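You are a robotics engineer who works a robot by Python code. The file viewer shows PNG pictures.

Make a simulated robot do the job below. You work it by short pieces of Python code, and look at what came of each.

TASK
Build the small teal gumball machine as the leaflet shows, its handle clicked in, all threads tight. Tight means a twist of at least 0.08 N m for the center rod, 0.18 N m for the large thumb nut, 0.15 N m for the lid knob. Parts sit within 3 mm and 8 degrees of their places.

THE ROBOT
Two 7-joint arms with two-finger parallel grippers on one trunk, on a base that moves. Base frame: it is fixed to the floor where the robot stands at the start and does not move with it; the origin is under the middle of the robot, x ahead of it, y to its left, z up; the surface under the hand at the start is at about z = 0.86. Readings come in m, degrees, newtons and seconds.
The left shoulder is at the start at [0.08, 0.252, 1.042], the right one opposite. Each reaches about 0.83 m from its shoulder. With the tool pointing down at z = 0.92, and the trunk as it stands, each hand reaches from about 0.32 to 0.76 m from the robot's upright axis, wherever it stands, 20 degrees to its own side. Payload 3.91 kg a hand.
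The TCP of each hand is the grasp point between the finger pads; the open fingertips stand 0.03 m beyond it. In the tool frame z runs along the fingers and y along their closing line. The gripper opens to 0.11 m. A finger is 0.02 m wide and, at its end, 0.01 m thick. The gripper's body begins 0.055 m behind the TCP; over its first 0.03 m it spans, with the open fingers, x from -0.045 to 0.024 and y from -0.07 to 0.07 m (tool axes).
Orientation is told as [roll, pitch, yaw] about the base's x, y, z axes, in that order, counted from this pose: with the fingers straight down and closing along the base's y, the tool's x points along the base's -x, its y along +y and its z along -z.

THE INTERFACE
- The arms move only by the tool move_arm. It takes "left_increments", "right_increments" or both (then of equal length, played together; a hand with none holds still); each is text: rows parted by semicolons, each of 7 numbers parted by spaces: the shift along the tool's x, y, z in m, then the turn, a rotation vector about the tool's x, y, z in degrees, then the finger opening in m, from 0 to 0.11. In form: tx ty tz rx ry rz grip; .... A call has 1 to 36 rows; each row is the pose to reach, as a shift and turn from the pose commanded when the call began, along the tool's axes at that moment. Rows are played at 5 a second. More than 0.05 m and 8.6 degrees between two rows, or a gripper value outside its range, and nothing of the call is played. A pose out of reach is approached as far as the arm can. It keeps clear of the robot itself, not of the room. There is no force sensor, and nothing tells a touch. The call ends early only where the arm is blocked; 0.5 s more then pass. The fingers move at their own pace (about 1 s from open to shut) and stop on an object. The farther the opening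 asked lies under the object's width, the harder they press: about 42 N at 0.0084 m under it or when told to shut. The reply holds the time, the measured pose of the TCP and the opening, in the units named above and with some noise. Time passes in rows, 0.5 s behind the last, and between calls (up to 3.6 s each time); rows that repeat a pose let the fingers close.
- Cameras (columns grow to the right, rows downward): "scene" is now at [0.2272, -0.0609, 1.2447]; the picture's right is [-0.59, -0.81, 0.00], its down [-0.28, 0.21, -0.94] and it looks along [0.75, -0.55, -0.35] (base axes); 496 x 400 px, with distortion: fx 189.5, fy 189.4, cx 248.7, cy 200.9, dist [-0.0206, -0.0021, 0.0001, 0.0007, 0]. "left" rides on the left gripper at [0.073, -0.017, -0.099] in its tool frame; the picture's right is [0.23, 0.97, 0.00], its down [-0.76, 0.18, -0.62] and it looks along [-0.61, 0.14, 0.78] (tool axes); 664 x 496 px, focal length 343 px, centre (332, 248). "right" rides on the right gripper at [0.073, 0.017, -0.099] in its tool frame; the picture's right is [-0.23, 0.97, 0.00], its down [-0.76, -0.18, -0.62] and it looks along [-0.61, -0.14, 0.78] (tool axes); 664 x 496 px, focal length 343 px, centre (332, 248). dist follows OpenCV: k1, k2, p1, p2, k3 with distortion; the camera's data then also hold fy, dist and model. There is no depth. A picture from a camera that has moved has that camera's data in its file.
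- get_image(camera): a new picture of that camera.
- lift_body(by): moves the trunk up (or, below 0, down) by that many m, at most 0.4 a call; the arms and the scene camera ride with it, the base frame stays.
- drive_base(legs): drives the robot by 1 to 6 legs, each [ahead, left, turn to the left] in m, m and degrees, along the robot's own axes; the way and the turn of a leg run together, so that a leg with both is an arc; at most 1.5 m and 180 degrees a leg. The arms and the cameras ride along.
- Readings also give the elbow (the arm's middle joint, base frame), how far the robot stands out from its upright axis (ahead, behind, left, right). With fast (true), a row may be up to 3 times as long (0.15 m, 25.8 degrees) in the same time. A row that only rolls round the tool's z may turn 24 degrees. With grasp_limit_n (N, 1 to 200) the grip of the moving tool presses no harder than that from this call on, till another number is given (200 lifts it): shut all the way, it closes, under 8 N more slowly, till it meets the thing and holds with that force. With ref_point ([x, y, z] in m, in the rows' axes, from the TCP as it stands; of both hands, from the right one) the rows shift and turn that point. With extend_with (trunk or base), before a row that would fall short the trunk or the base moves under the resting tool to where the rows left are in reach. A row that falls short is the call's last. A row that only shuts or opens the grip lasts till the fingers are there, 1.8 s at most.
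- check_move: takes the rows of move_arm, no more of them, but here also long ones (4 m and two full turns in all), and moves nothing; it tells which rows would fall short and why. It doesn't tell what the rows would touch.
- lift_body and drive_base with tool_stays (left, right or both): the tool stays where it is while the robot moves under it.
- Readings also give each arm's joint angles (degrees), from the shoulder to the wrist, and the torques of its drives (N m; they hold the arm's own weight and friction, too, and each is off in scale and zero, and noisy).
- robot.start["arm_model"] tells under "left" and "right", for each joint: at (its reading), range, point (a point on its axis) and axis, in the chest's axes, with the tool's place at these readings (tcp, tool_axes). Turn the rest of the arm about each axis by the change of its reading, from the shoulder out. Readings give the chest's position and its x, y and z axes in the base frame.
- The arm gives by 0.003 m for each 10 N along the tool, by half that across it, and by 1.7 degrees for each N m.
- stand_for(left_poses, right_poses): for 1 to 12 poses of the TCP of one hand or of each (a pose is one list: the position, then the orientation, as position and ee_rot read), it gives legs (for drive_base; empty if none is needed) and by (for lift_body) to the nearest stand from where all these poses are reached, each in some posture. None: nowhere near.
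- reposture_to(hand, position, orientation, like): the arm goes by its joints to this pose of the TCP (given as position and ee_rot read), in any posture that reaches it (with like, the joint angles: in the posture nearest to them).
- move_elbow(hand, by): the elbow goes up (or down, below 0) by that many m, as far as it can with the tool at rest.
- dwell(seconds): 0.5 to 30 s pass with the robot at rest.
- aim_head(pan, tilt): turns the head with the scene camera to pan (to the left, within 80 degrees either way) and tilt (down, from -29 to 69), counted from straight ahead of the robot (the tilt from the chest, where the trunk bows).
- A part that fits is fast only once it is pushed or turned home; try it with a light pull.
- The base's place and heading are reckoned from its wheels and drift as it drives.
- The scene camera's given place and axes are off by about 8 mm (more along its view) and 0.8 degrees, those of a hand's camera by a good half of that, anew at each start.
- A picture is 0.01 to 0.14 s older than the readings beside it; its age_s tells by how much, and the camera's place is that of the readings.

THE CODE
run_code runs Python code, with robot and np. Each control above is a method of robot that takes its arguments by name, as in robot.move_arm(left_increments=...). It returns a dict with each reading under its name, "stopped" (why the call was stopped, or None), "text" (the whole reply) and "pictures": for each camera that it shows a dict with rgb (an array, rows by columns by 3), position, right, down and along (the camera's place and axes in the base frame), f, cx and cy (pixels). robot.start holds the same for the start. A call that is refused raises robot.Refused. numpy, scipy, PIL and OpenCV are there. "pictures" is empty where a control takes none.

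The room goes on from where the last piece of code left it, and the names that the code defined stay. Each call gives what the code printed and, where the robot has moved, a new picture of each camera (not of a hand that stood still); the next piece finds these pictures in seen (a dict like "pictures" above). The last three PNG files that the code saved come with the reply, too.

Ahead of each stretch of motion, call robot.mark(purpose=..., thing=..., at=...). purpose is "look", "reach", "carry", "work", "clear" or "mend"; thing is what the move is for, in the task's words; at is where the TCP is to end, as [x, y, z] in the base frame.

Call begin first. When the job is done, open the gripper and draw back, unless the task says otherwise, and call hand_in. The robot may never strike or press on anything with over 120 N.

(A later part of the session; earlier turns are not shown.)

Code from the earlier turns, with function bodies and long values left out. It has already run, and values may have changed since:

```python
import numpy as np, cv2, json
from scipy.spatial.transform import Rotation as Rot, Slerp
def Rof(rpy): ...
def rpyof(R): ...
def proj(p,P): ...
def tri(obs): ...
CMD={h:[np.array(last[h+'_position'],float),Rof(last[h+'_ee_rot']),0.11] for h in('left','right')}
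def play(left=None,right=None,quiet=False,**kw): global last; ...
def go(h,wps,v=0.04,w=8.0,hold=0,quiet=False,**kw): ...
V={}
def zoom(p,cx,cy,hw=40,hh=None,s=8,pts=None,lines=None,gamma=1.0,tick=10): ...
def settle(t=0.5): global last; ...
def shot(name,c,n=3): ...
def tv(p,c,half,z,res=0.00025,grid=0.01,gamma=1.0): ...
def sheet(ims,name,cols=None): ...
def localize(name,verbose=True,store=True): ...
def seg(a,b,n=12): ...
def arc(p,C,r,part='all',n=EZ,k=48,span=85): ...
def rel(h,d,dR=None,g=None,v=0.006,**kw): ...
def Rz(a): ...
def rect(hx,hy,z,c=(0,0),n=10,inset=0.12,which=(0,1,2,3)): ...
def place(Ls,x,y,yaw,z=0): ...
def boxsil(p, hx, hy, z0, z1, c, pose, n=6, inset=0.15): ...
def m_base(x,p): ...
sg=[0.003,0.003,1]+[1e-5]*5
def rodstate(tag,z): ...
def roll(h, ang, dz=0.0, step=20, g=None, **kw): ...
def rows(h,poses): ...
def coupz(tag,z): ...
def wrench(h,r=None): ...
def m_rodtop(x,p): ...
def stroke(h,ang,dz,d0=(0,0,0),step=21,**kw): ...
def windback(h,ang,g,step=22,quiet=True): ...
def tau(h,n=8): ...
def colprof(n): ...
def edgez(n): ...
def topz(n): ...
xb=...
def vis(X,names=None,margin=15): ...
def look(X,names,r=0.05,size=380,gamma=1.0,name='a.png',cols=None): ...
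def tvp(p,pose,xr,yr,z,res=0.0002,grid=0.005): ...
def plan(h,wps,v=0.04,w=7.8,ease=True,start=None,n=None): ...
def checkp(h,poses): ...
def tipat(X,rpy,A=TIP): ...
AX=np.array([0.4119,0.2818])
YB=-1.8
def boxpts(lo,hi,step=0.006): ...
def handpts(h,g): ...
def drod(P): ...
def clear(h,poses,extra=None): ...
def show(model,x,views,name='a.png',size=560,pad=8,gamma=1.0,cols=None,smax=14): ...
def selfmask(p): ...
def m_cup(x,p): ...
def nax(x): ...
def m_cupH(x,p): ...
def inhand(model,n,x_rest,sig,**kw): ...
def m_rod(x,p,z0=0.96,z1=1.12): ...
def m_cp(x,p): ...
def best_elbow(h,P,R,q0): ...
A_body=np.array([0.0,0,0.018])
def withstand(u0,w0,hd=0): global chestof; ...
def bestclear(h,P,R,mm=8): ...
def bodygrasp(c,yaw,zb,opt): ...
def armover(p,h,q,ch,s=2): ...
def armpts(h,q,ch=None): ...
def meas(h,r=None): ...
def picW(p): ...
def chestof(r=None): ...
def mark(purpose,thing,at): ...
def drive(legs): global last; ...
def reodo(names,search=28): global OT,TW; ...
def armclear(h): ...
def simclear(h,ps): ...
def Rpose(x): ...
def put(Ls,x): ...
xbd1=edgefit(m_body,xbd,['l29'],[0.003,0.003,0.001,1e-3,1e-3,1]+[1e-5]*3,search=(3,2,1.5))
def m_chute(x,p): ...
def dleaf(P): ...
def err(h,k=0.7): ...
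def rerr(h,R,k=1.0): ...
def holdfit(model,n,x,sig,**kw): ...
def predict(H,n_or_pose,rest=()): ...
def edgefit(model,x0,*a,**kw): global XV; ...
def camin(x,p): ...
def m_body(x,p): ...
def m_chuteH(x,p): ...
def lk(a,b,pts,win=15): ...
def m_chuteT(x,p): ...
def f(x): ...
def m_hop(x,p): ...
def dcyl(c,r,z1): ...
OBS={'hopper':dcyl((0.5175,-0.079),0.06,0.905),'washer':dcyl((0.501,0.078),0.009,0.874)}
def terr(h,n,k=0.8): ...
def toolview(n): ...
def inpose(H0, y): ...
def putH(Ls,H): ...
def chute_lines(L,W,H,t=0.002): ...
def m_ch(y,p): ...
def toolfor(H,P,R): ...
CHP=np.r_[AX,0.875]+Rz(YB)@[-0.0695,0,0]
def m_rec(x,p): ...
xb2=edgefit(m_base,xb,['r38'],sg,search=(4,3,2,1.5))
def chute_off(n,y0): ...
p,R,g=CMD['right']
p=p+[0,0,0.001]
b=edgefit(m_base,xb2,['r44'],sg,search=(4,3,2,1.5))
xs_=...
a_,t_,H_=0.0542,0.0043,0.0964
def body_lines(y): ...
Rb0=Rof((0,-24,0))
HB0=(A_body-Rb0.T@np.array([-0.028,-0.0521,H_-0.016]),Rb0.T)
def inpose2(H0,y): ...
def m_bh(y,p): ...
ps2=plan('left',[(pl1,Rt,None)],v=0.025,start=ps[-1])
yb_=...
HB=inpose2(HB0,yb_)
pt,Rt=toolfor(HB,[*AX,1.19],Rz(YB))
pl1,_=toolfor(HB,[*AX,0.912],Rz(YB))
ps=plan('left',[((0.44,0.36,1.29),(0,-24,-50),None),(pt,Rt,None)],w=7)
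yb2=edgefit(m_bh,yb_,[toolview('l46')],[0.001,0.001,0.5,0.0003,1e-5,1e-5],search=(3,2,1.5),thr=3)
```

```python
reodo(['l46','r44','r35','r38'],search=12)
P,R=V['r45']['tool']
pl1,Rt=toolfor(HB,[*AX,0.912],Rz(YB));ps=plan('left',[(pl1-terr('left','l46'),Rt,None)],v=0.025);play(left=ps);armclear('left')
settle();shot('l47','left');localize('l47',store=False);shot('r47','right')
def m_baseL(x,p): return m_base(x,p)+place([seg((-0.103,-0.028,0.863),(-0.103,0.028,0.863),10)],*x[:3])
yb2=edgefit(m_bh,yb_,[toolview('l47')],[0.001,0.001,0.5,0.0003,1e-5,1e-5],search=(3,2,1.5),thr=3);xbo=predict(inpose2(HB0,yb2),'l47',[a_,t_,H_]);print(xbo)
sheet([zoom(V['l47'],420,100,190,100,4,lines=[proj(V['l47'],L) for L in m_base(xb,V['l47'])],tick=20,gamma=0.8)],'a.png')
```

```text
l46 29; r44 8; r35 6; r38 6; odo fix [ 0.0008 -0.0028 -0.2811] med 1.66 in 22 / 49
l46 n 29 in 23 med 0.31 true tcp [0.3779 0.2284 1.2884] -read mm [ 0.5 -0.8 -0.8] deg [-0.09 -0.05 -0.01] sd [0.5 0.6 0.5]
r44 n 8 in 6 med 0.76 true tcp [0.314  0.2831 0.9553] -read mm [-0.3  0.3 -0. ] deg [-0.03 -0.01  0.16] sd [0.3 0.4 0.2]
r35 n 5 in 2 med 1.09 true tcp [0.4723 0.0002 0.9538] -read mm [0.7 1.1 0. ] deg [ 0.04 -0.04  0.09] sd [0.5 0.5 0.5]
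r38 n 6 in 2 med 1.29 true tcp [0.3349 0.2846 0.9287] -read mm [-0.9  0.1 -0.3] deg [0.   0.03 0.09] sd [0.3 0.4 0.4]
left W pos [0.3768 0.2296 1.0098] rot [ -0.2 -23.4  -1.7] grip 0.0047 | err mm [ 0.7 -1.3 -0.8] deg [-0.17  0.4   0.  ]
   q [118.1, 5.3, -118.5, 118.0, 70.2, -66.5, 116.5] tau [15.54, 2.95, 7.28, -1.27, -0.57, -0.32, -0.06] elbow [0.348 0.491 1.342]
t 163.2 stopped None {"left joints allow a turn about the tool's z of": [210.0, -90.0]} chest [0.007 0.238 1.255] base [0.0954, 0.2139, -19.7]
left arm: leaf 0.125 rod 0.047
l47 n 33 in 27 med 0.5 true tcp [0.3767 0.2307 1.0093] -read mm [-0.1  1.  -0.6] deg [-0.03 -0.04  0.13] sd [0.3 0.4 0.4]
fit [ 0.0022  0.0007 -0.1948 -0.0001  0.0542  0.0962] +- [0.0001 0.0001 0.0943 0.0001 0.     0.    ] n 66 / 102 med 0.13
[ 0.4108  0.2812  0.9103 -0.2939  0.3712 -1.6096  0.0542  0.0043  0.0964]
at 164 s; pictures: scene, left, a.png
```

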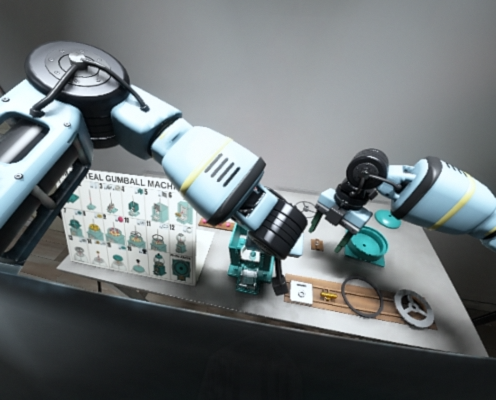

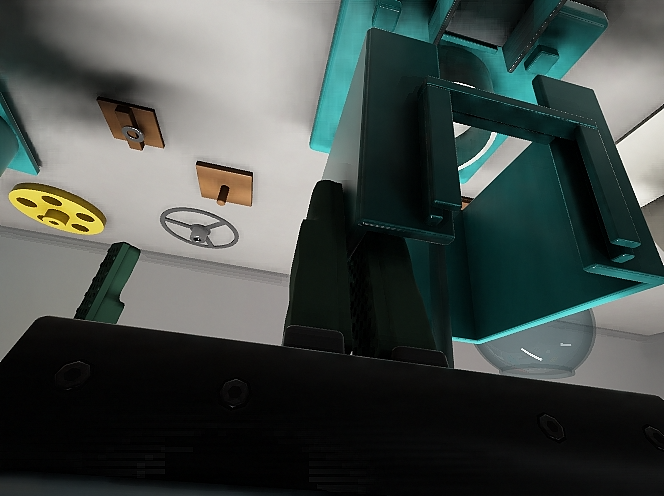

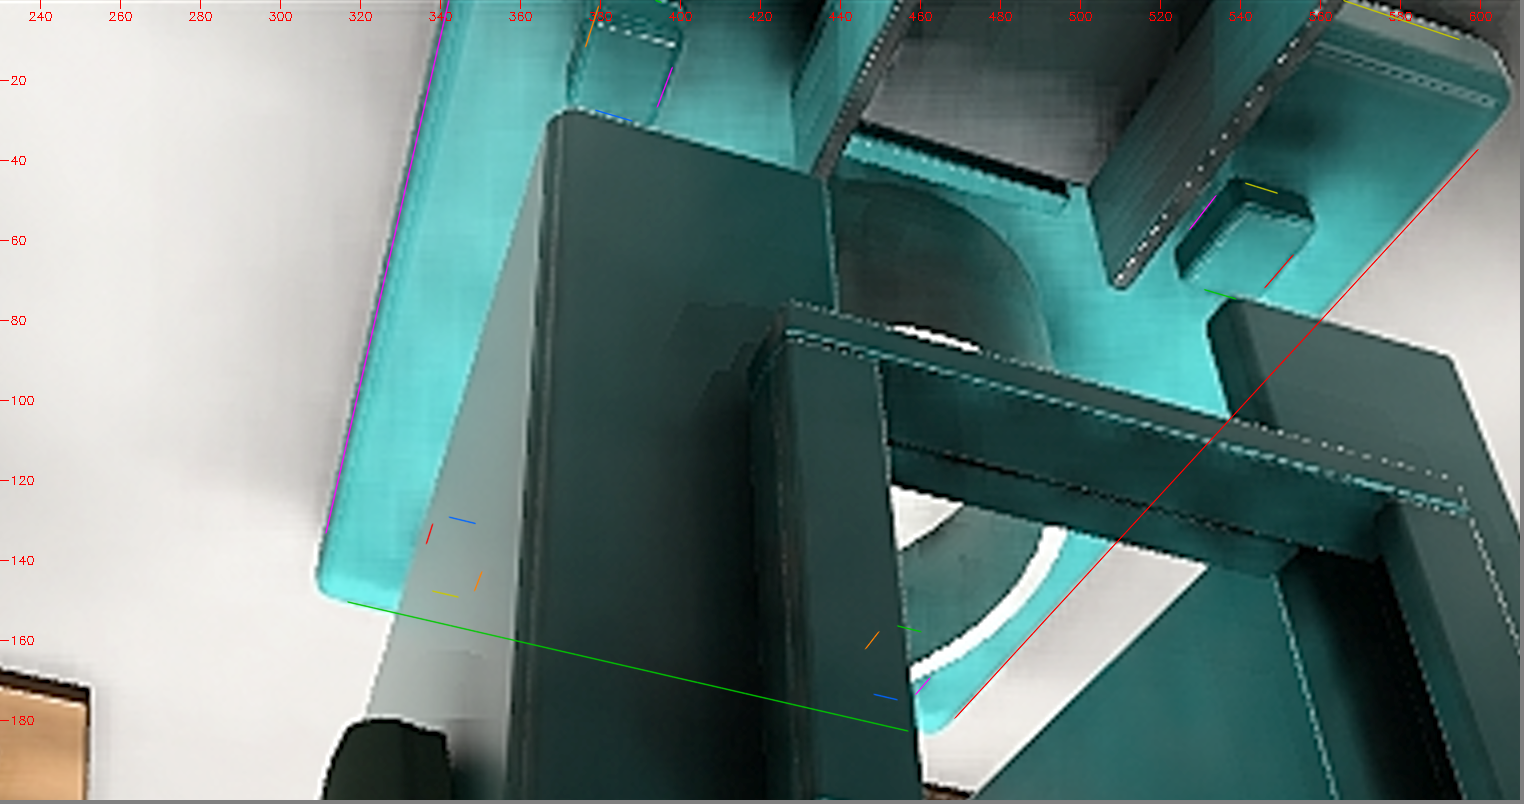

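```python
def moveobj(h,c,d,dR=(0,0,0),v=0.006,g=None,**kw):
    A=Rot.from_rotvec(dR,degrees=True).as_matrix();P=meas(h)[0];sh=(A-np.eye(3))@(P-np.array(c))
    return go(h,[(CMD[h][0]+np.array(d)+sh,A@CMD[h][1],g)],v=v,**kw)
xbb=edgefit(m_base,[*AX,YB,0.0433,0.0058,0.875,0.8805,0.065],['r44','l2','l3','r26'],[0.001,0.001,0.5,0.001,0.0005,0.0003,0.001,0.001],search=(2,1.5))
moveobj('left',xbo[:3],[0.0008,0.0004,0.8865-xbo[2]],[0.25,-0.35,-0.1],quiet=True);settle();shot('l48','left');localize('l48',store=False);shot('r48','right')
def body_off(n):
    y=edgefit(m_bh,yb_,[toolview(n)],[0.001,0.001,0.5,0.0003,1e-5,1e-5],search=(3,2,1.5),thr=3,verbose=False);x=predict(inpose2(HB0,y),n,[a_,t_,H_])
    def mb(b,p):return place([seg((-0.06,-0.0655,0.873),(0.06,-0.0655,0.873),24),seg((-0.0655,0.036,0.8635),(-0.0655,0.06,0.8635),10),seg((-0.0655,-0.06,0.8635),(-0.0655,-0.036,0.8635),10),seg((-0.06,0.0655,0.873),(-0.035,0.0655,0.873),10),seg((-0.09,-0.022,0.897),(-0.046,-0.022,0.897),8),seg((-0.09,0.022,0.897),(-0.046,0.022,0.897),8)][:4],*b)
    b=edgefit(mb,[*AX,YB],[n],[0.002,0.002,0.5],search=(3,2,1.5),verbose=False)
    print('in hand',y[:4],'base',b,'\n body-base mm',(x[:3]-[*b[:2],0.875])*1e3,'tilt',x[3:5],'yaw',x[5]-b[2],' vs map',(x[:2]-AX)*1e3);return x,b,mb
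xbo,b,mb=body_off('l48')
sheet([zoom(V['l48'],430,95,190,95,4,lines=[proj(V['l48'],L) for L in mb(b,0)],tick=20,gamma=0.7)],'a.png')
p=V['r48'];print(proj(p,AX.tolist()+[0.88]))
sheet([zoom(p,240,240,110,80,5,lines=[proj(p,L) for L in m_base(xbb,p)[-4:]+m_body(xbo,p)],tick=20,gamma=0.8)],'b.png')
```

```text
fit [ 0.4118  0.2816 -1.7032  0.0434  0.0055  0.8754  0.8812  0.0653] +- [0.0001 0.     0.0445 0.0001 0.0001 0.0001 0.0003 0.0001] n 369 / 640 med 0.37
l48 n 29 in 24 med 0.52 true tcp [0.3771 0.2297 0.9851] -read mm [-0.3  1.8 -0.5] deg [ 0.06 -0.    0.19] sd [0.3 0.4 0.5]
in hand [ 0.0022  0.0007 -0.16   -0.0001] base [ 0.4117  0.2803 -1.8093] 
 body-base mm [ 0.3977  0.5467 11.8247] tilt [ 0.0548 -0.163 ] yaw 0.17931598954817862  vs map [ 0.2376 -0.9194]
[[224.8873 257.3274]]
at 166 s; pictures: scene, left, a.png, b.png
```

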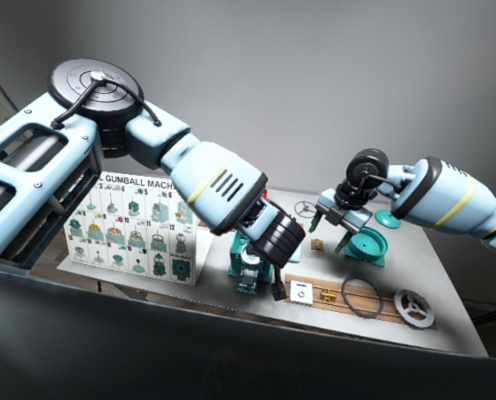

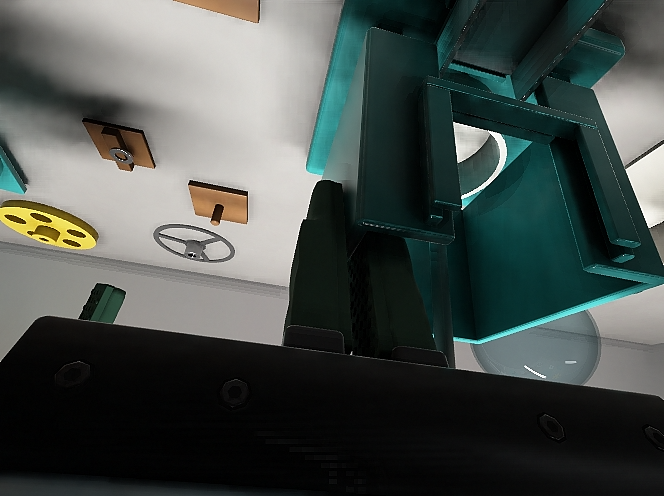

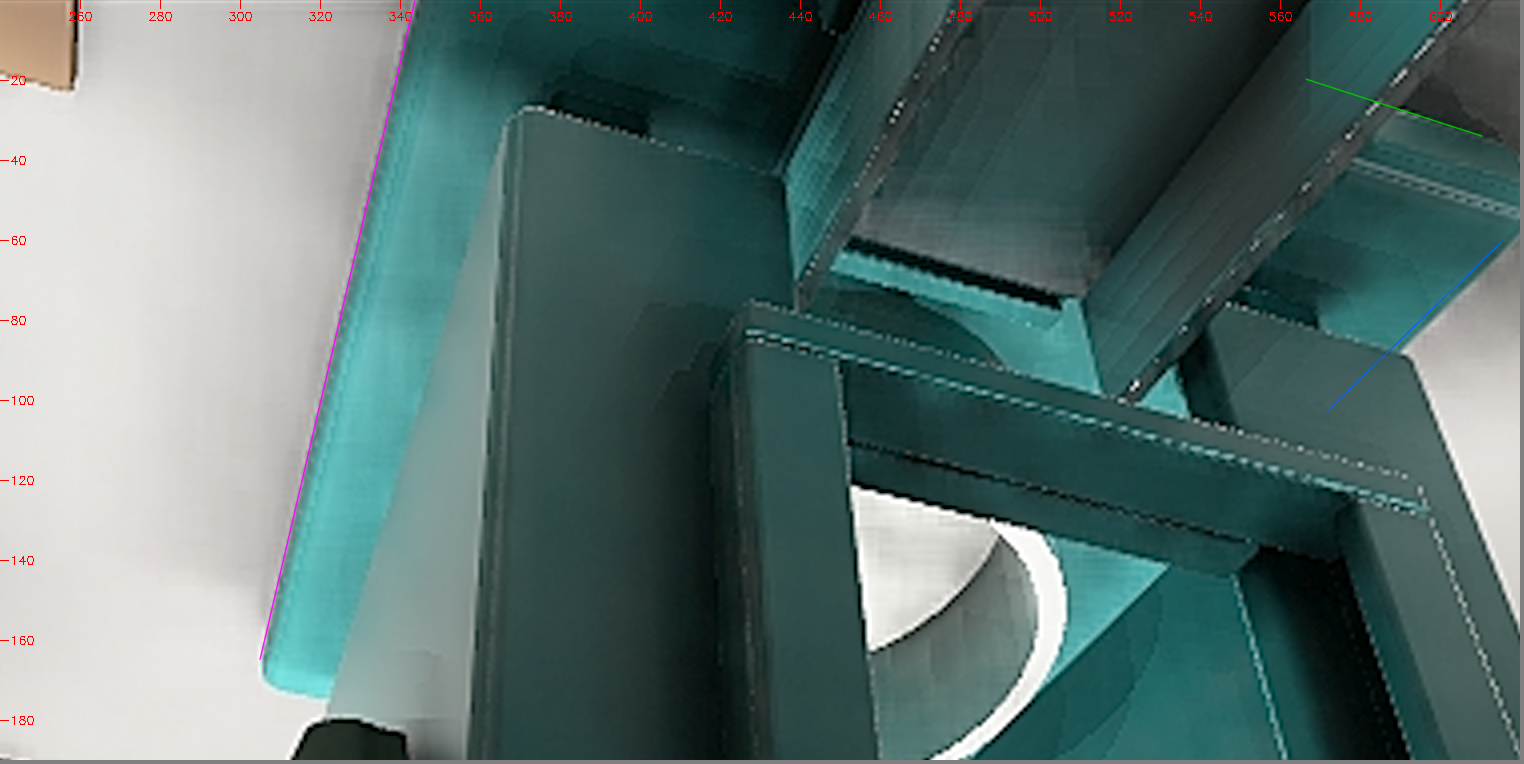

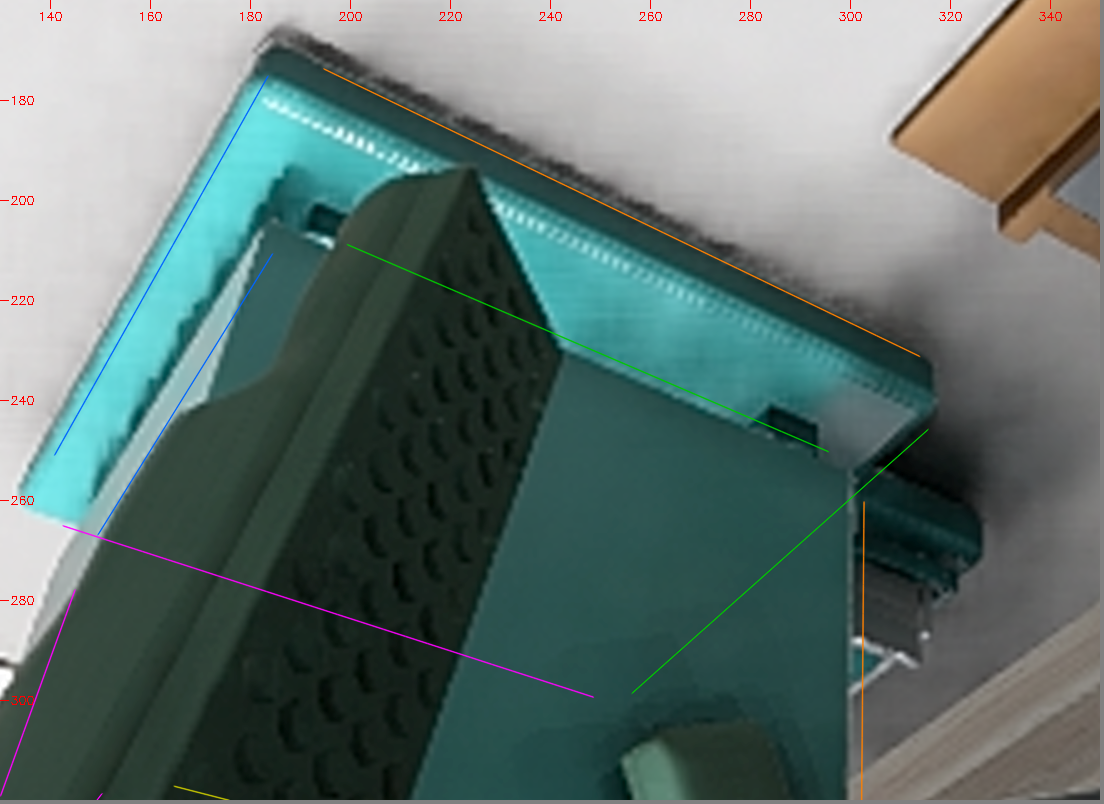

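```python
p=V['r48']
def mb2(b,p):
    o=place([seg((0.0657,-0.058,0.8635),(0.0657,0.05,0.8635),20),seg((-0.06,-0.0657,0.8635),(0.06,-0.0657,0.8635),24),seg((-0.0655,-0.06,0.873),(-0.0655,-0.045,0.873),5)],*b[:3])
    for sx in(-1,1):o+=place([seg((sx*0.0434-0.003,-0.0491,0.8752),(sx*0.0434+0.003,-0.0491,0.8752),4),seg((sx*0.0434-0.0057,-0.049,0.8758),(sx*0.0434-0.0057,-0.049,0.8795),3),seg((sx*0.0434+0.0057,-0.049,0.8758),(sx*0.0434+0.0057,-0.049,0.8795),3)],*b[:3])
    return o
b2=edgefit(mb2,[AX[0]+0.002,AX[1],YB],['r48'],[0.003,0.003,0.4],search=(4,2,1.5))
def mbo(x,p): return put([seg((-0.05,-a_,0),(-0.005,-a_,0),14),seg((a_,-0.05,0),(a_,0.04,0),14),seg((-a_+0.0003,-a_+0.0003,0.004),(-a_+0.0003,-a_+0.0003,0.05),14),seg((0.043,-a_,0),(0.051,-a_,0),4)],x)
x2=edgefit(mbo,xbo[:6]+np.r_[b2[:2]-b[:2],0,0,0,0],['r48'],[0.002,0.002,0.0005,0.1,0.1,0.3],search=(3,2,1.5));print('body-base mm (right cam)',(x2[:2]-b2[:2])*1e3,x2[5]-b2[2])
sheet([zoom(p,230,225,100,65,5,lines=[proj(p,L) for L in mb2(b2,p)+mbo(x2,p)],tick=20,gamma=0.8)],'b.png')
```

```text
fit [ 0.4146  0.2816 -1.8573] +- [0.0001 0.0001 0.1301] n 62 / 69 med 0.13
fit [ 0.4132  0.2832  0.887   0.0418 -0.1479 -1.6562] +- [0.0004 0.0005 0.0004 0.0996 0.0987 0.2821] n 30 / 46 med 0.33
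body-base mm (right cam) [-1.3492  1.6147] 0.20107402467670954
at 166 s; pictures: b.png
```

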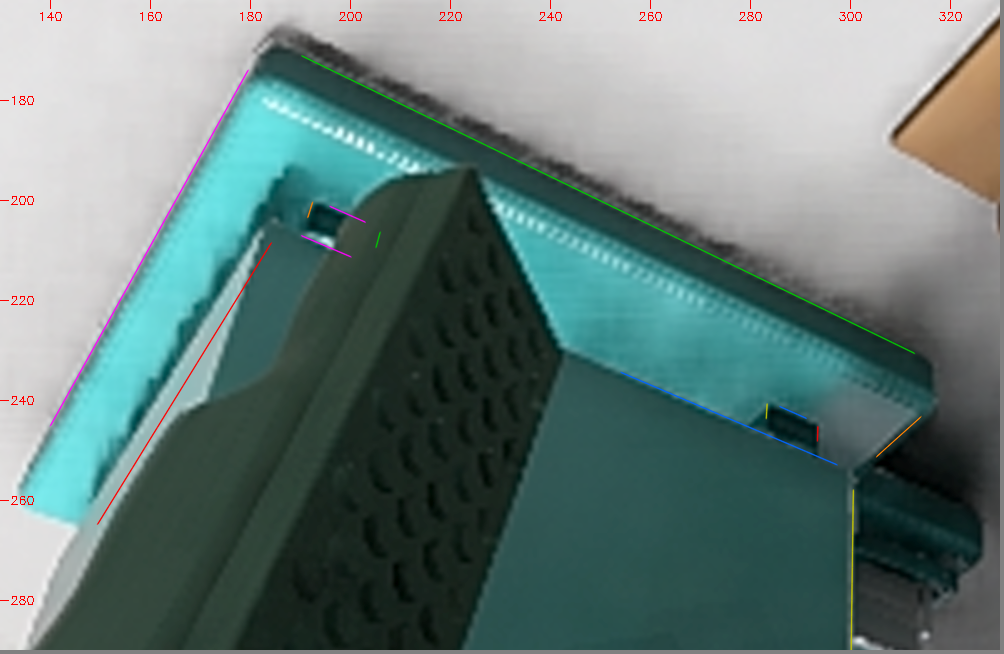

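```python
rel('left',[0.0004,-0.0002,-0.009],v=0.003);shot('l49','left');localize('l49',store=False);xbo,b,mb=body_off('l49')
```

```text
left W pos [0.3777 0.2301 0.9766] rot [ -0.  -24.   -1.8] grip 0.0047 | err mm [ 1.1 -0.6 -0.8] deg [-0.26  0.15  0.08]
   q [114.2, 3.4, -121.7, 116.4, 65.2, -65.7, 119.3] tau [16.37, 2.21, 7.47, -0.56, -0.6, -0.56, 0.01] elbow [0.354 0.482 1.318]
t 167.0 stopped None {"left joints allow a turn about the tool's z of": [140.0, -100.0]} chest [0.007 0.237 1.255] base [0.0954, 0.2139, -19.7]
l49 n 28 in 23 med 0.51 true tcp [0.3772 0.2302 0.976 ] -read mm [-0.5  0.1 -0.6] deg [0.03 0.06 0.14] sd [0.4 0.4 0.5]
in hand [ 0.0022  0.0007 -0.1785 -0.0001] base [ 0.4121  0.2805 -1.8338] 
 body-base mm [0.1294 0.7423 2.6897] tilt [ 0.0198 -0.1181] yaw 0.1567949174593113  vs map [ 0.29   -0.5356]
at 167 s; pictures: scene, left
```

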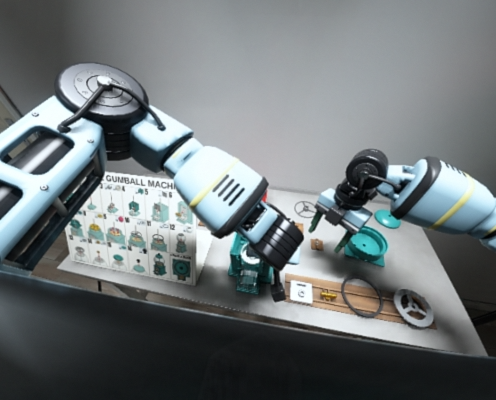

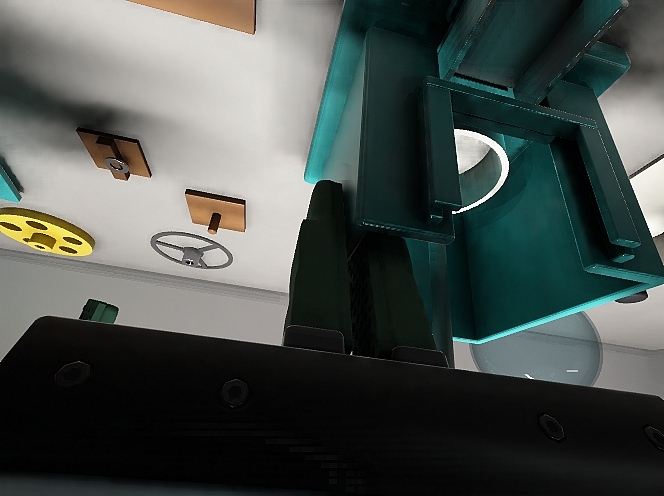

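```python
rel('left',[0,-0.0001,-0.004],v=0.003);shot('l50','left');localize('l50',store=False);xbo,b,mb=body_off('l50')
p,R,g=CMD['left'];p=p+[0,0,0.001];mark("clear","body",[0.40,0.34,1.24])
ps=[(p,R,0.016)]+plan('left',[(p-0.055*R[:,2],R,0.02)],v=0.02,start=(p,R,0.016));clear('left',ps);play(left=ps,quiet=True);shot('l51','left');localize('l51',store=False)
xbo=edgefit(m_body,[*AX,0.875,0,0,YB,a_,t_,H_],['l51'],[0.002,0.002,0.002,0.3,0.3,0.5,1e-5,1e-5,1e-5],search=(3,2,1.5),thr=3)
show(m_body,xbo,['l51'],size=1000,gamma=0.7);
```

```text
left W pos [0.3775 0.2306 0.9718] rot [ -0.  -24.   -1.8] grip 0.0047 | err mm [ 0.9 -0.1 -1.6] deg [-0.26  0.15  0.08]
   q [113.7, 3.2, -122.0, 116.1, 64.7, -65.7, 119.5] tau [16.19, 1.81, 7.44, -0.6, -0.53, -0.47, -0.05] elbow [0.354 0.482 1.318]
t 167.7 stopped None {"left joints allow a turn about the tool's z of": [140.0, -100.0]} chest [0.007 0.237 1.255] base [0.0954, 0.2139, -19.7]
l50 n 26 in 21 med 0.57 true tcp [0.3772 0.23   0.9718] -read mm [-0.3 -0.6  0. ] deg [-0.01  0.06  0.16] sd [0.3 0.3 0.5]
in hand [ 0.0022  0.0007 -0.2009 -0.0001] base [ 0.4117  0.2805 -1.9937] 
 body-base mm [ 0.4941  0.4833 -1.5797] tilt [-0.0174 -0.1384] yaw 0.33973293749626343  vs map [ 0.2787 -0.8549]
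left clearances {'rod-finger': (0.0299, 0), 'rod-body': (0.0112, 0)}
l51 n 35 in 28 med 0.45 true tcp [0.3538 0.2312 1.0236] -read mm [0.1 0.7 0.2] deg [0.03 0.01 0.09] sd [0.3 0.4 0.4]
fit [ 0.4125  0.2816  0.8749  0.204  -0.5926 -1.5129  0.0542  0.0043  0.0964] +- [0.0001 0.0001 0.0001 0.0764 0.0746 0.0981 0.     0.     0.    ] n 91 / 146 med 0.26
at 169 s; pictures: scene, left, a.png
```

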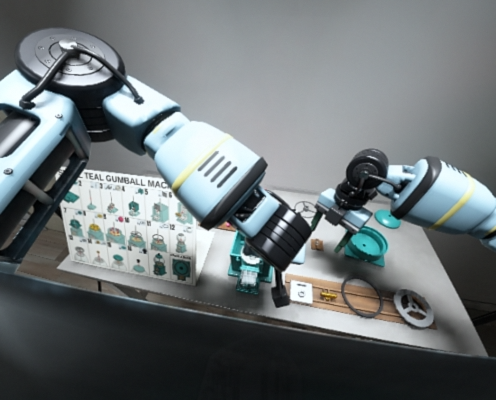

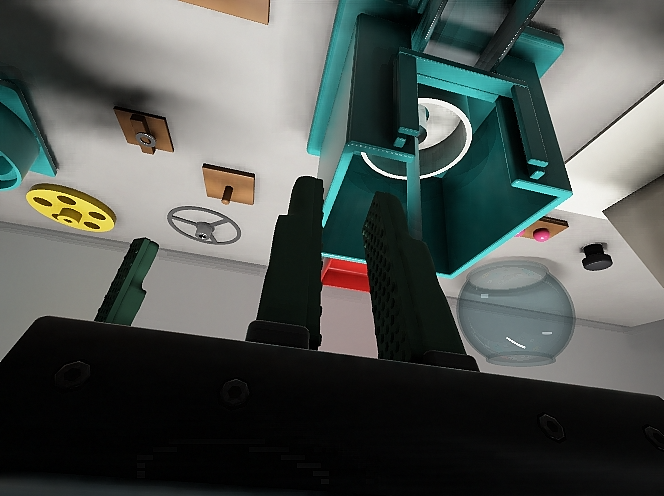

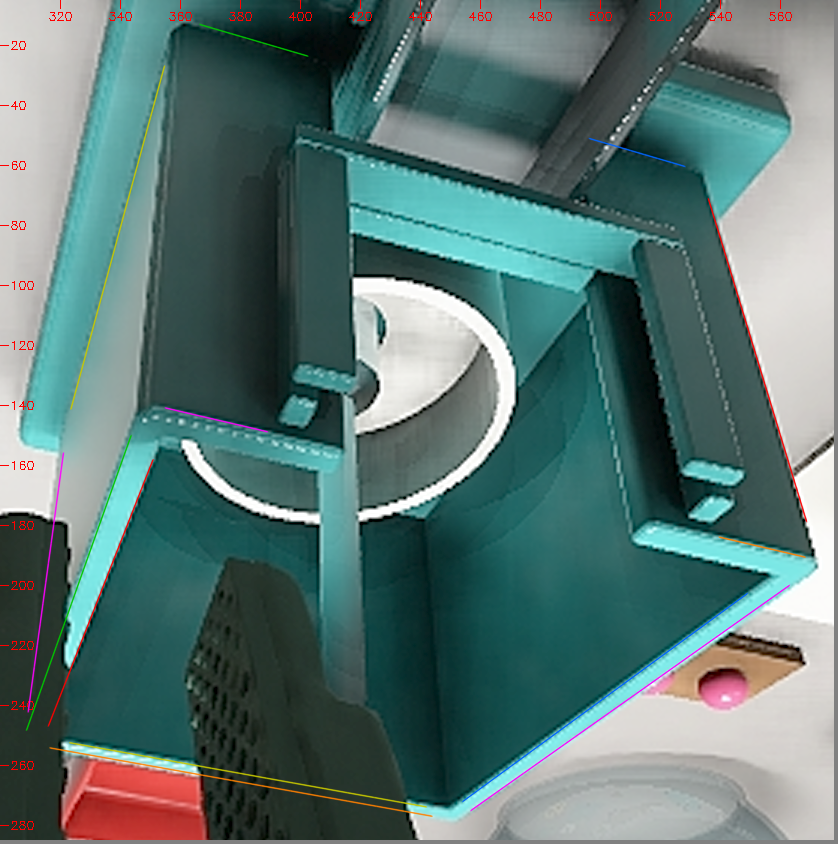

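```python
def objview(n,x):
    p=dict(V[n]);R=Rpose(x).T;p['position']=R@(p['position']-x[:3])
    for k in('right','down','along'):p[k]=R@p[k]
    return p
BV={'l29':objview('l29',xbd1),'l33':objview('l33',predict(HB,'l33')),'l51':objview('l51',np.r_[xbo[:3],0,0,xbo[5]])}
xbo0=edgefit(m_body,[*AX,0.875,0,0,YB,a_,t_,H_],['l51'],[0.002,0.002,0.002,1e-3,1e-3,0.5,1e-5,1e-5,1e-5],search=(3,2,1.5),thr=3);BV['l51']=objview('l51',xbo0)
sheet([zoom(V['l29'],555,105,28,28,10,gamma=0.6),zoom(V['l33'],620,250,28,28,10,gamma=0.6),zoom(V['l51'],533,170,28,28,10,gamma=0.6),zoom(V['l29'],422,70,28,28,10,gamma=0.5),zoom(V['l33'],442,220,28,28,10,gamma=0.5),zoom(V['l51'],405,140,28,28,10,gamma=0.6)],'a.png',3)
```

```text
fit [ 0.4118  0.2812  0.8752  0.     -0.     -1.2196  0.0542  0.0043  0.0964] +- [0.0001 0.0001 0.0001 0.001  0.001  0.1015 0.     0.     0.    ] n 87 / 146 med 0.29
at 169 s; pictures: a.png
```

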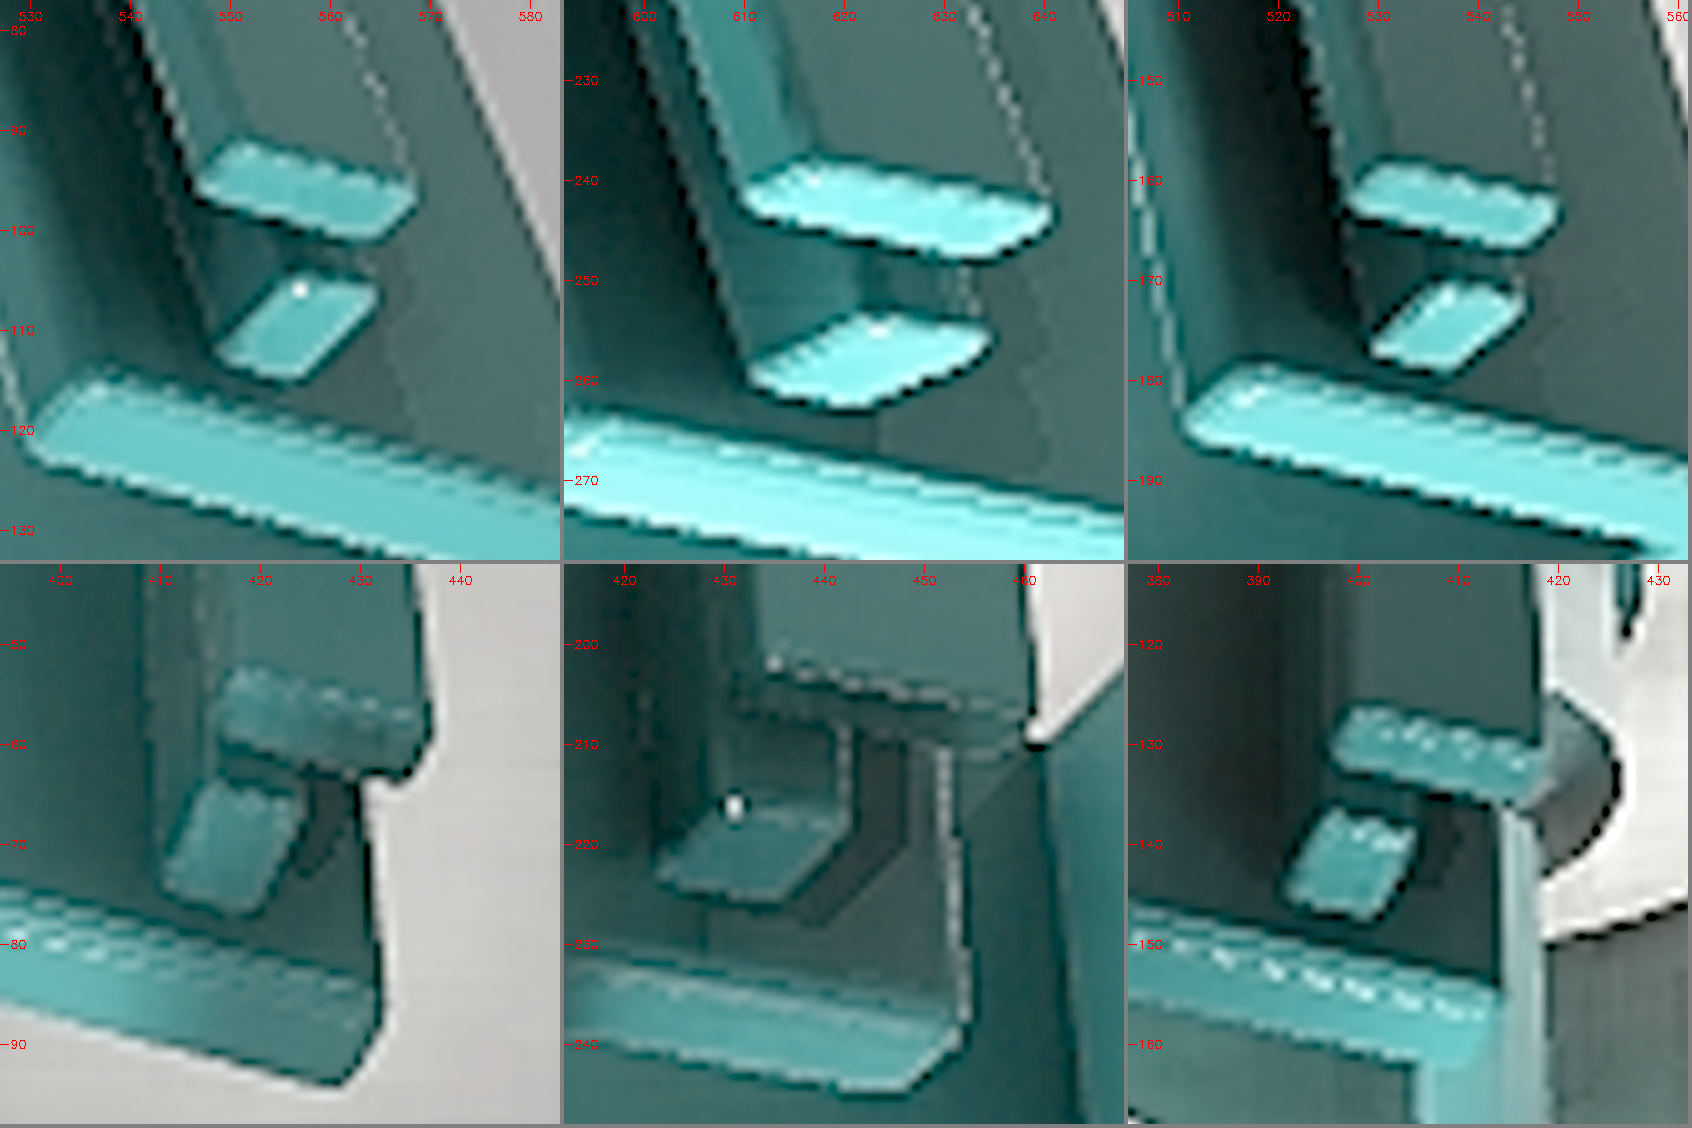

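```python
for nm,o in dict(lipL_in=[(545.5,96.7),(608.7,242.7),(526,163.3)],lipL_out=[(569.7,96),(642.5,242.5),(549.3,162)],spL_back=[(547.5,113.3),(609,261),(528.3,177.7)],spL_front=[(555.7,104),(622.5,252.7),(536,169.3)],spR_back=[(420,78),(436,226.7),(402,148.3)],lipR_in=[(435.3,64.7),(457.5,212),(417,137)],stubL=[(528.5,122.5),(581,270.5),(509.5,185.5)],ledge=[(509,49),(549.5,145),(495.5,102)]).items():
    X,e=tri([(BV[n],*uv) for n,uv in zip(('l29','l33','l51'),o)]);print(nm,(X*1e3).round(1),np.abs(e).max())
print(vis([0.33,0.137,0.875]))
look([0.33,0.137,0.878],['r37','r35','r20'],0.05,560,gamma=0.6,name='a.png');look([0.333,0.065,0.885],['r37','r35','r45','r32'],0.032,420,gamma=0.6,name='b.png');
```

```text
lipL_in [-61.7  23.6  94. ] 1.2
lipL_out [-64.5  32.8  93.3] 1.7
spL_back [-57.1  27.7  97.2] 1.4
spL_front [-61.4  28.2  96.2] 2.0
spR_back [-57.5 -31.4  97.5] 2.0
lipR_in [-62.3 -27.1  94.5] 2.1
stubL [-52.2  21.7  99.6] 1.6
ledge [-52.2  22.9  44.7] 1.3
[(np.float64(0.23), 'l3', 56), (np.float64(0.23), 'r44', 32), (np.float64(0.27), 'r37', 44), (np.float64(0.29), 'r35', 47), (np.float64(0.29), 'r45', 43), (np.float64(0.29), 'r47', 43), (np.float64(0.29), 'r48', 43), (np.float64(0.31), 'l2', 31), (np.float64(0.37), 'pl', 20), (np.float64(0.41), 'r20', 28), (np.float64(0.65), 'l27', 49), (np.float64(0.68), 'l33', 47), (np.float64(0.9), 'l28', 62), (np.float64(0.93), 'l32', 60)]
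at 169 s; pictures: a.png, b.png
```

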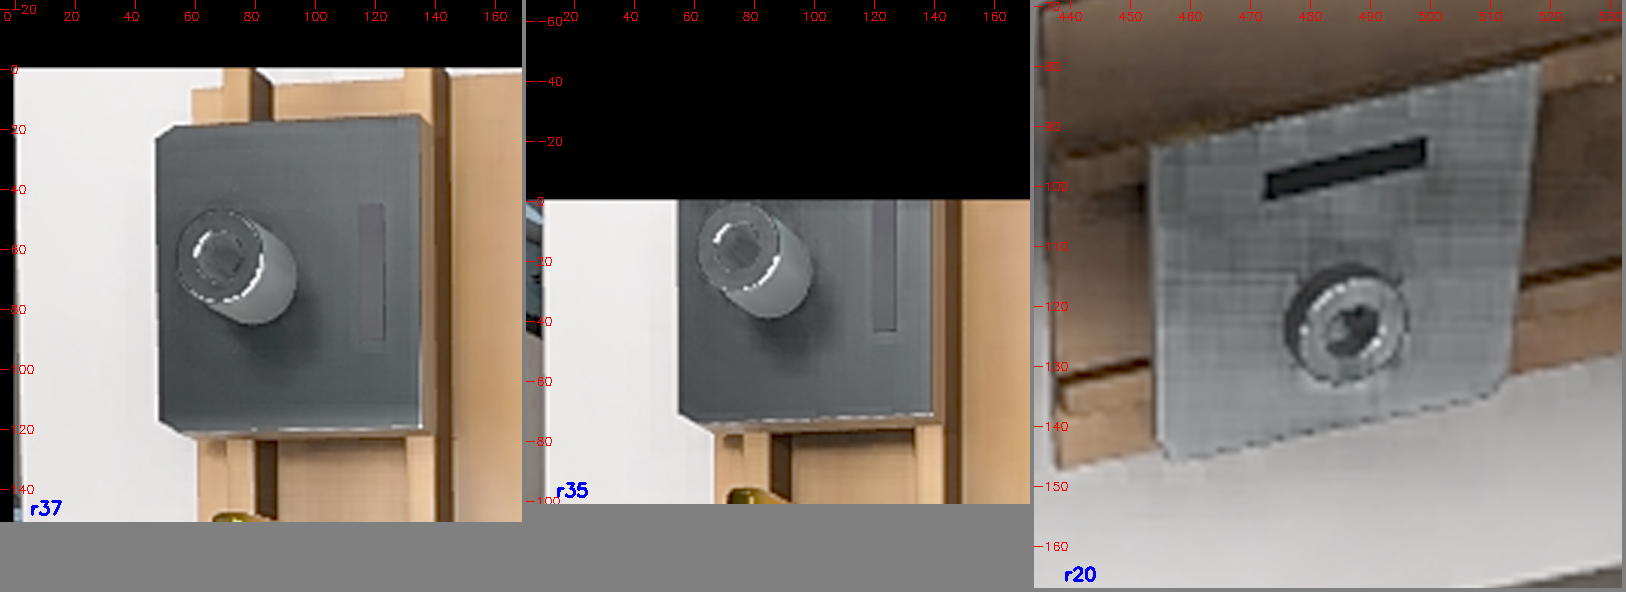

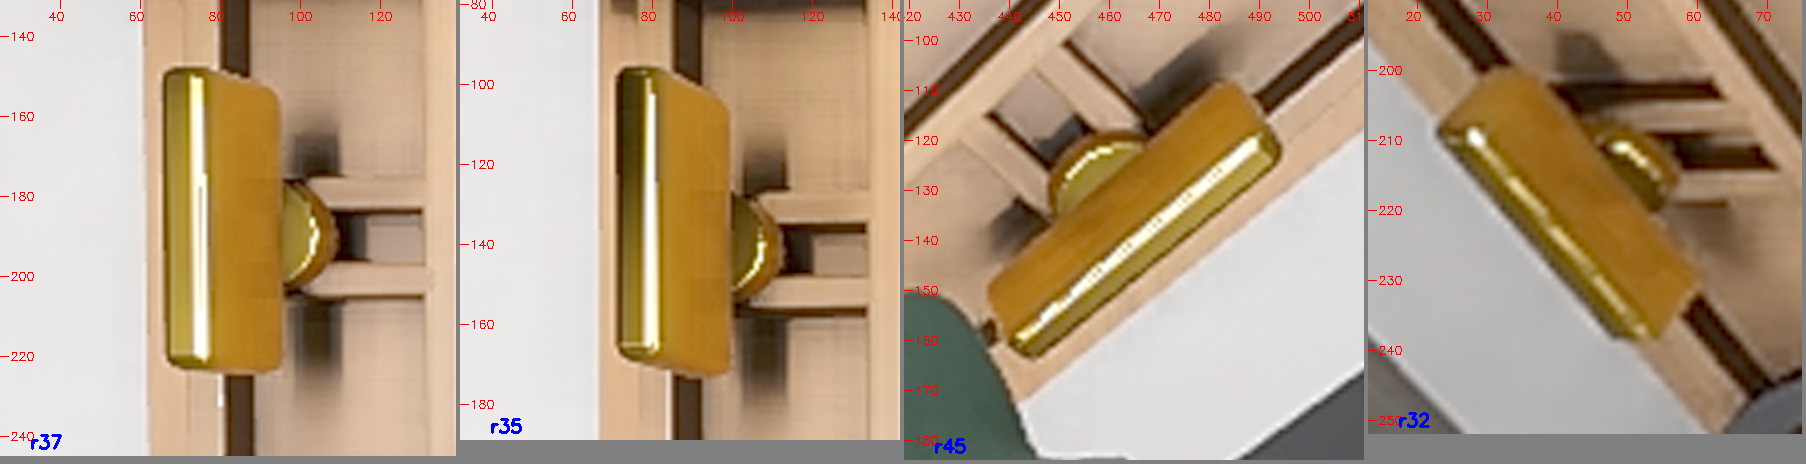

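```python
def plate_lines(d,q):
    hh,hw,t,bx,br,bh,r0=d;o=[]   # origin: centre of the front face; x to the top edge
    o+=[seg((hh,-hw+0.003,-t if q[0]>hh else 0),(hh,hw-0.003,-t if q[0]>hh else 0),14),seg((-hh,-hw+0.005,-t if q[0]<-hh else 0),(-hh,hw-0.005,-t if q[0]<-hh else 0),14)]
    for s in(-1,1):z=-t if q[1]*s>hw else 0;o+=[seg((-hh+0.005,s*hw,z),(hh-0.003,s*hw,z),14)]
    P={'position':q};o+=[arc(P,[bx,0,bh],br,'far',k=24),arc(P,[bx,0,0],br,'near',k=24,span=70)]
    return o
def m_plate(x,p): return put(plate_lines(x[6:13],camin(x,p)),x)
print(tri([(V['r20'],485.7,124),(V['pl'],208,62),(V['l3'],21,95)]),tri([(V['r20'],453.2,92.8),(V['pl'],226,111.5),(V['l3'],121,147),(V['l2'],145,80)]))
xpl=edgefit(m_plate,[0.3325,0.136,0.8735,0,0,-1.5,0.027,0.0297,0.004,-0.008,0.009,0.008,0.004],['r20','pl','l3','l2','r44','r38'],[0.003,0.003,0.002,1e-3,1e-3,1]+[0.001,0.001,0.001,0.002,0.001,0.002,0.001],search=(4,3,2,1.5))
show(m_plate,xpl,['r20','l3','r44','r37'],size=450,gamma=0.6);
```

```text
(array([0.3248, 0.1351, 0.8819]), [array([0.9, 0.1]), array([0.4, 0.3]), array([ 1.5, -0. ])]) (array([0.3604, 0.1638, 0.8737]), [array([0.9, 0.4]), array([-0.2,  0.1]), array([ 1.1, -0.3]), array([0.8, 0.6])])
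fit [ 0.3318  0.1346  0.8755 -0.     -0.     -1.7637  0.0273  0.0297  0.0044 -0.0069  0.0088  0.005   0.004 ] +- [0.     0.0001 0.0001 0.001  0.001  0.1215 0.0001 0.0001 0.0002 0.0001 0.0001 0.0003 0.001 ] n 306 / 456 med 0.26
at 169 s; pictures: a.png
```

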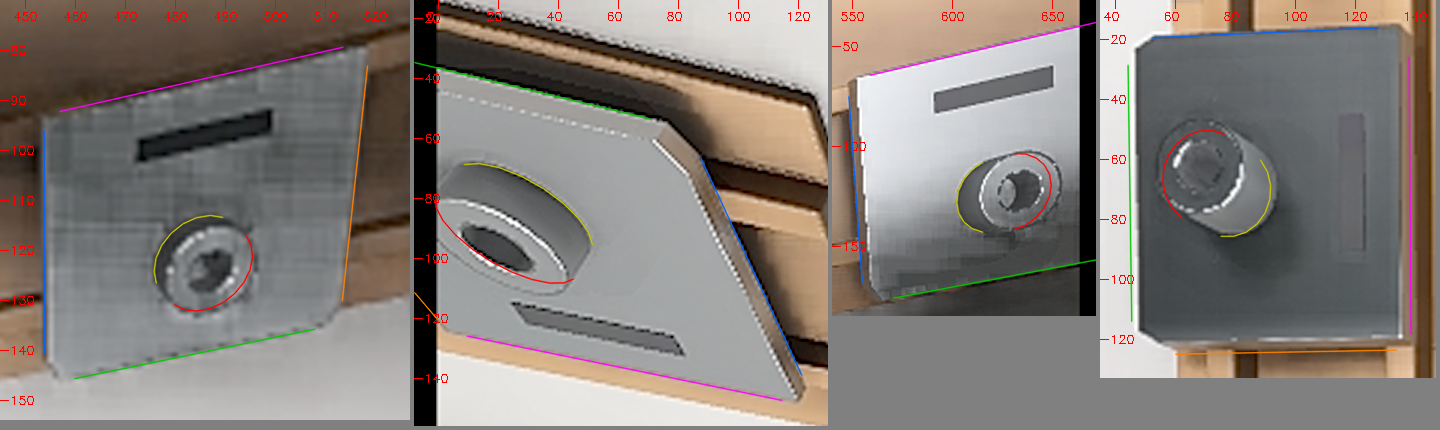

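```python
print('bar top centre',tri([(V['r45'],468,140.5),(V['r32'],38.5,223),(V['r20'],564,104),(V['pl'],119,20)]))
def handle_lines(d,q):
    hl,ht,z1,z0,hr,zh=d;o=[];P={'position':q}   # origin: centre of the hub's face; z away from the stem; y along the bar
    for s in(-1,1):
        z=z0 if q[0]*s>ht else z1;o+=[seg((s*ht,-hl+0.003,z),(s*ht,hl-0.003,z),14)]
        z=z0 if q[1]*s>hl else z1;o+=[seg((-ht+0.0015,s*hl,z),(ht-0.0015,s*hl,z),4)]
    o+=[arc(P,[0,0,0],hr,'near',k=36,span=45)]
    return o
def m_handle(x,p): return put(handle_lines(x[6:12],camin(x,p)),x)
xhd=edgefit(m_handle,[0.3315,0.063,0.872,0,0,-1.7,0.021,0.0037,0.019,0.004,0.008,0.004],['r45','r32','r20','pl','r28'],[0.003,0.003,0.003,1e-3,1e-3,1]+[0.001,0.001,0.003,0.002,0.001,0.001],search=(5,3,2,1.5))
show(m_handle,xhd,['r45','r32','r20','r37'],size=420,gamma=0.6);
PLC=xpl[:3].copy();PLC[2]=0.8748;PY=-1.75
Rpr=Rof((0,-40,180));Acorner=np.array([0.0095,0,0.029])
ppk,Rpk=tipat(np.r_[PLC[:2],0.8655]+Rz(PY)@[0.0135,0,0],Rz(PY)@Rpr,Acorner);HP0=(Rpk.T@(PLC-ppk),Rpk.T@Rz(PY))
RUP=np.array([[0,0,-1.],[0,1,0],[1,0,0]])   # plate frame -> body frame (x up, z to the front)
BP=np.r_[xbo0[:2],0.875];BYAW=-1.5
def platepose(ztop,dx=0): return toolfor(HP0,BP+Rz(BYAW)@[-0.0587+dx,0,ztop-0.0273],Rz(BYAW)@RUP)
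a=platepose(0.165,-0.006);b=platepose(0.122);print(ppk,a[0],b[0],rpyof(b[1]))
ps=plan('right',[(ppk-0.06*Rpk[:,2],Rpk,0.075),(ppk,Rpk,0.075),(ppk+[0,0,0.06],None,0.06),((0.32,0.2,1.03),(0,10,178),None),(*a,None),(*b,None)]);checkp('right',ps);clear('right',ps,OBS);simclear('right',ps)
```

```text
bar top centre (array([0.3308, 0.0651, 0.889 ]), [array([0.2, 2.3]), array([1. , 0.3]), array([ 1.4, -1.8]), array([ 1.7, -0.8])])
fit [ 0.3297  0.0639  0.8686  0.     -0.     -1.7972  0.0182  0.0016  0.0227  0.0022  0.0067  0.004 ] +- [0.0001 0.0001 0.0006 0.001  0.001  0.3975 0.0001 0.0001 0.0006 0.0007 0.0004 0.001 ] n 157 / 225 med 0.33
[0.3566 0.1338 0.8938] [0.3281 0.2834 1.0376] [0.3341 0.2832 0.9946] [ -0.   50.  178.5]
right 23 rows: right hand would fall short: row 15, 16, 17, 18, 19, 20, 21, 22, 23 (row 15: the arm would meet the other arm; short by 0.013 m and 6.0 degrees; no clear posture reaches the last pose from here; it does with the base -0.141 m ahead and 0.141 to the left and the trunk moved by -0.15; it does with the tool turned by [-6.0, -14.0, 0.0] degrees about the base axes; with extend_with the robot looks for a place from which 
right clearances {'table-finger': (0.0097, 7)}
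right sim min leaf/rod [0.171 0.068] end [0.171 0.101] q [  92.   -4. -111.  121. -146.  110.  128.] elbow [0.35 0.04 1.2 ]
at 169 s; pictures: scene, a.png
```

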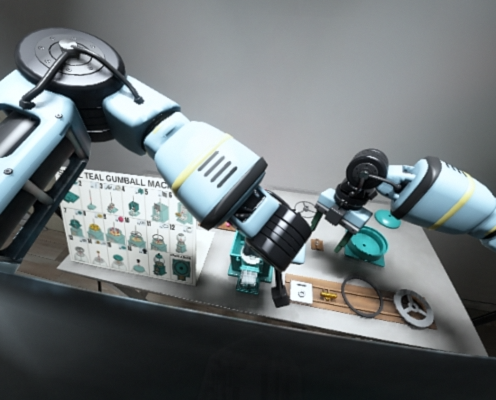

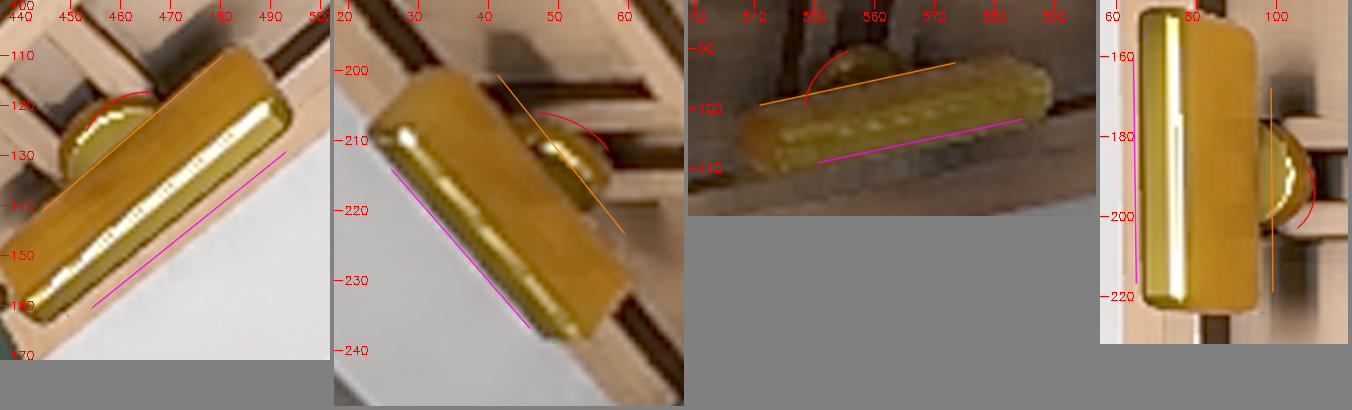

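```python
Rpr=Rof((0,-43,180));ppk,Rpk=tipat(np.r_[PLC[:2],0.8655]+Rz(PY)@[0.0135,0,0],Rz(PY)@Rpr,Acorner);HP0=(Rpk.T@(PLC-ppk),Rpk.T@Rz(PY))
pl_=plan('left',[((0.335,0.25,1.15),(0,-18,-15),None),((0.36,0.28,1.225),(0,-8,-50),None),((0.412,0.284,1.215),(0,0,-90),0.024)]);checkp('left',pl_);clear('left',pl_);simclear('left',pl_)
pr_=plan('right',[(ppk-0.06*Rpk[:,2],Rpk,0.074)],v=0.02,n=len(pl_));clear('right',pr_,OBS)
mark("reach","coin plate",ppk);play(left=pl_,right=pr_);settle();shot('r52','right');localize('r52',store=False);shot('l52','left');localize('l52',store=False)
xpl2=edgefit(m_plate,np.r_[PLC,0,0,PY,0.0273,0.0297,0.0042,-0.007,0.009,0.0085,0.004],['r52'],[0.003,0.003,0.001,1e-3,1e-3,1]+[0.0003,0.0002,0.0005,0.0005,0.0002,0.001,0.001],search=(6,4,2,1.5))
show(m_plate,xpl2,['r52'],size=700,gamma=0.7,pad=25);
```

```text
left 15 rows: every row is in reach
left clearances {'rod-finger': (0.0245, 13), 'rod-body': (0.0336, 0)}
left sim min leaf/rod [0.156 0.07 ] end [0.212 0.136] q [123.  21. -92.  99. 113. -92. -12.] elbow [0.32 0.58 1.38]
right clearances {}
left W pos [0.4139 0.2845 1.2145] rot [ -0.2  -0.2 -90.2] grip 0.0236 | err mm [ 1.9  0.5 -0.5] deg [-0.2   0.2  -0.22]
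   q [122.1, 20.7, -91.2, 98.2, 112.1, -93.4, -12.2] tau [16.99, 1.58, 7.75, -1.83, -0.06, 0.04, 0.06] elbow [0.327 0.577 1.376]
right W pos [0.3997 0.1334 0.9399] rot [ -0.4 -42.9 178.5] grip 0.0742 | err mm [0.7 0.8 2.8] deg [ 0.29 -0.11 -0.04]
   q [79.5, 20.0, -88.2, 73.4, -70.9, 103.8, 57.5] tau [27.06, -0.67, 6.16, 3.74, 0.39, 0.43, -0.03] elbow [ 0.331 -0.103  1.141]
t 172.9 stopped None {"left joints allow a turn about the tool's z of": [160.0, -210.0], "right joints allow a turn about the tool's z of": [120.0, -230.0]} chest [0.006 0.237 1.255] base [0.0954, 0.2139, -19.7]
r52 few landmarks 0
l52 n 31 in 21 med 0.62 true tcp [0.4139 0.2846 1.2149] -read mm [-0.  -0.1  0.5] deg [-0.06 -0.04  0.19] sd [0.6 0.5 0.5]
fit [ 0.3326  0.1348  0.8752 -0.      0.     -1.7954  0.0273  0.0298  0.0042 -0.007   0.0089  0.0085  0.004 ] +- [0.001  0.0002 0.0005 0.001  0.001  0.2405 0.0002 0.0002 0.0003 0.0004 0.0002 0.0003 0.001 ] n 70 / 76 med 0.17
at 173 s; pictures: scene, right, left, a.png
```

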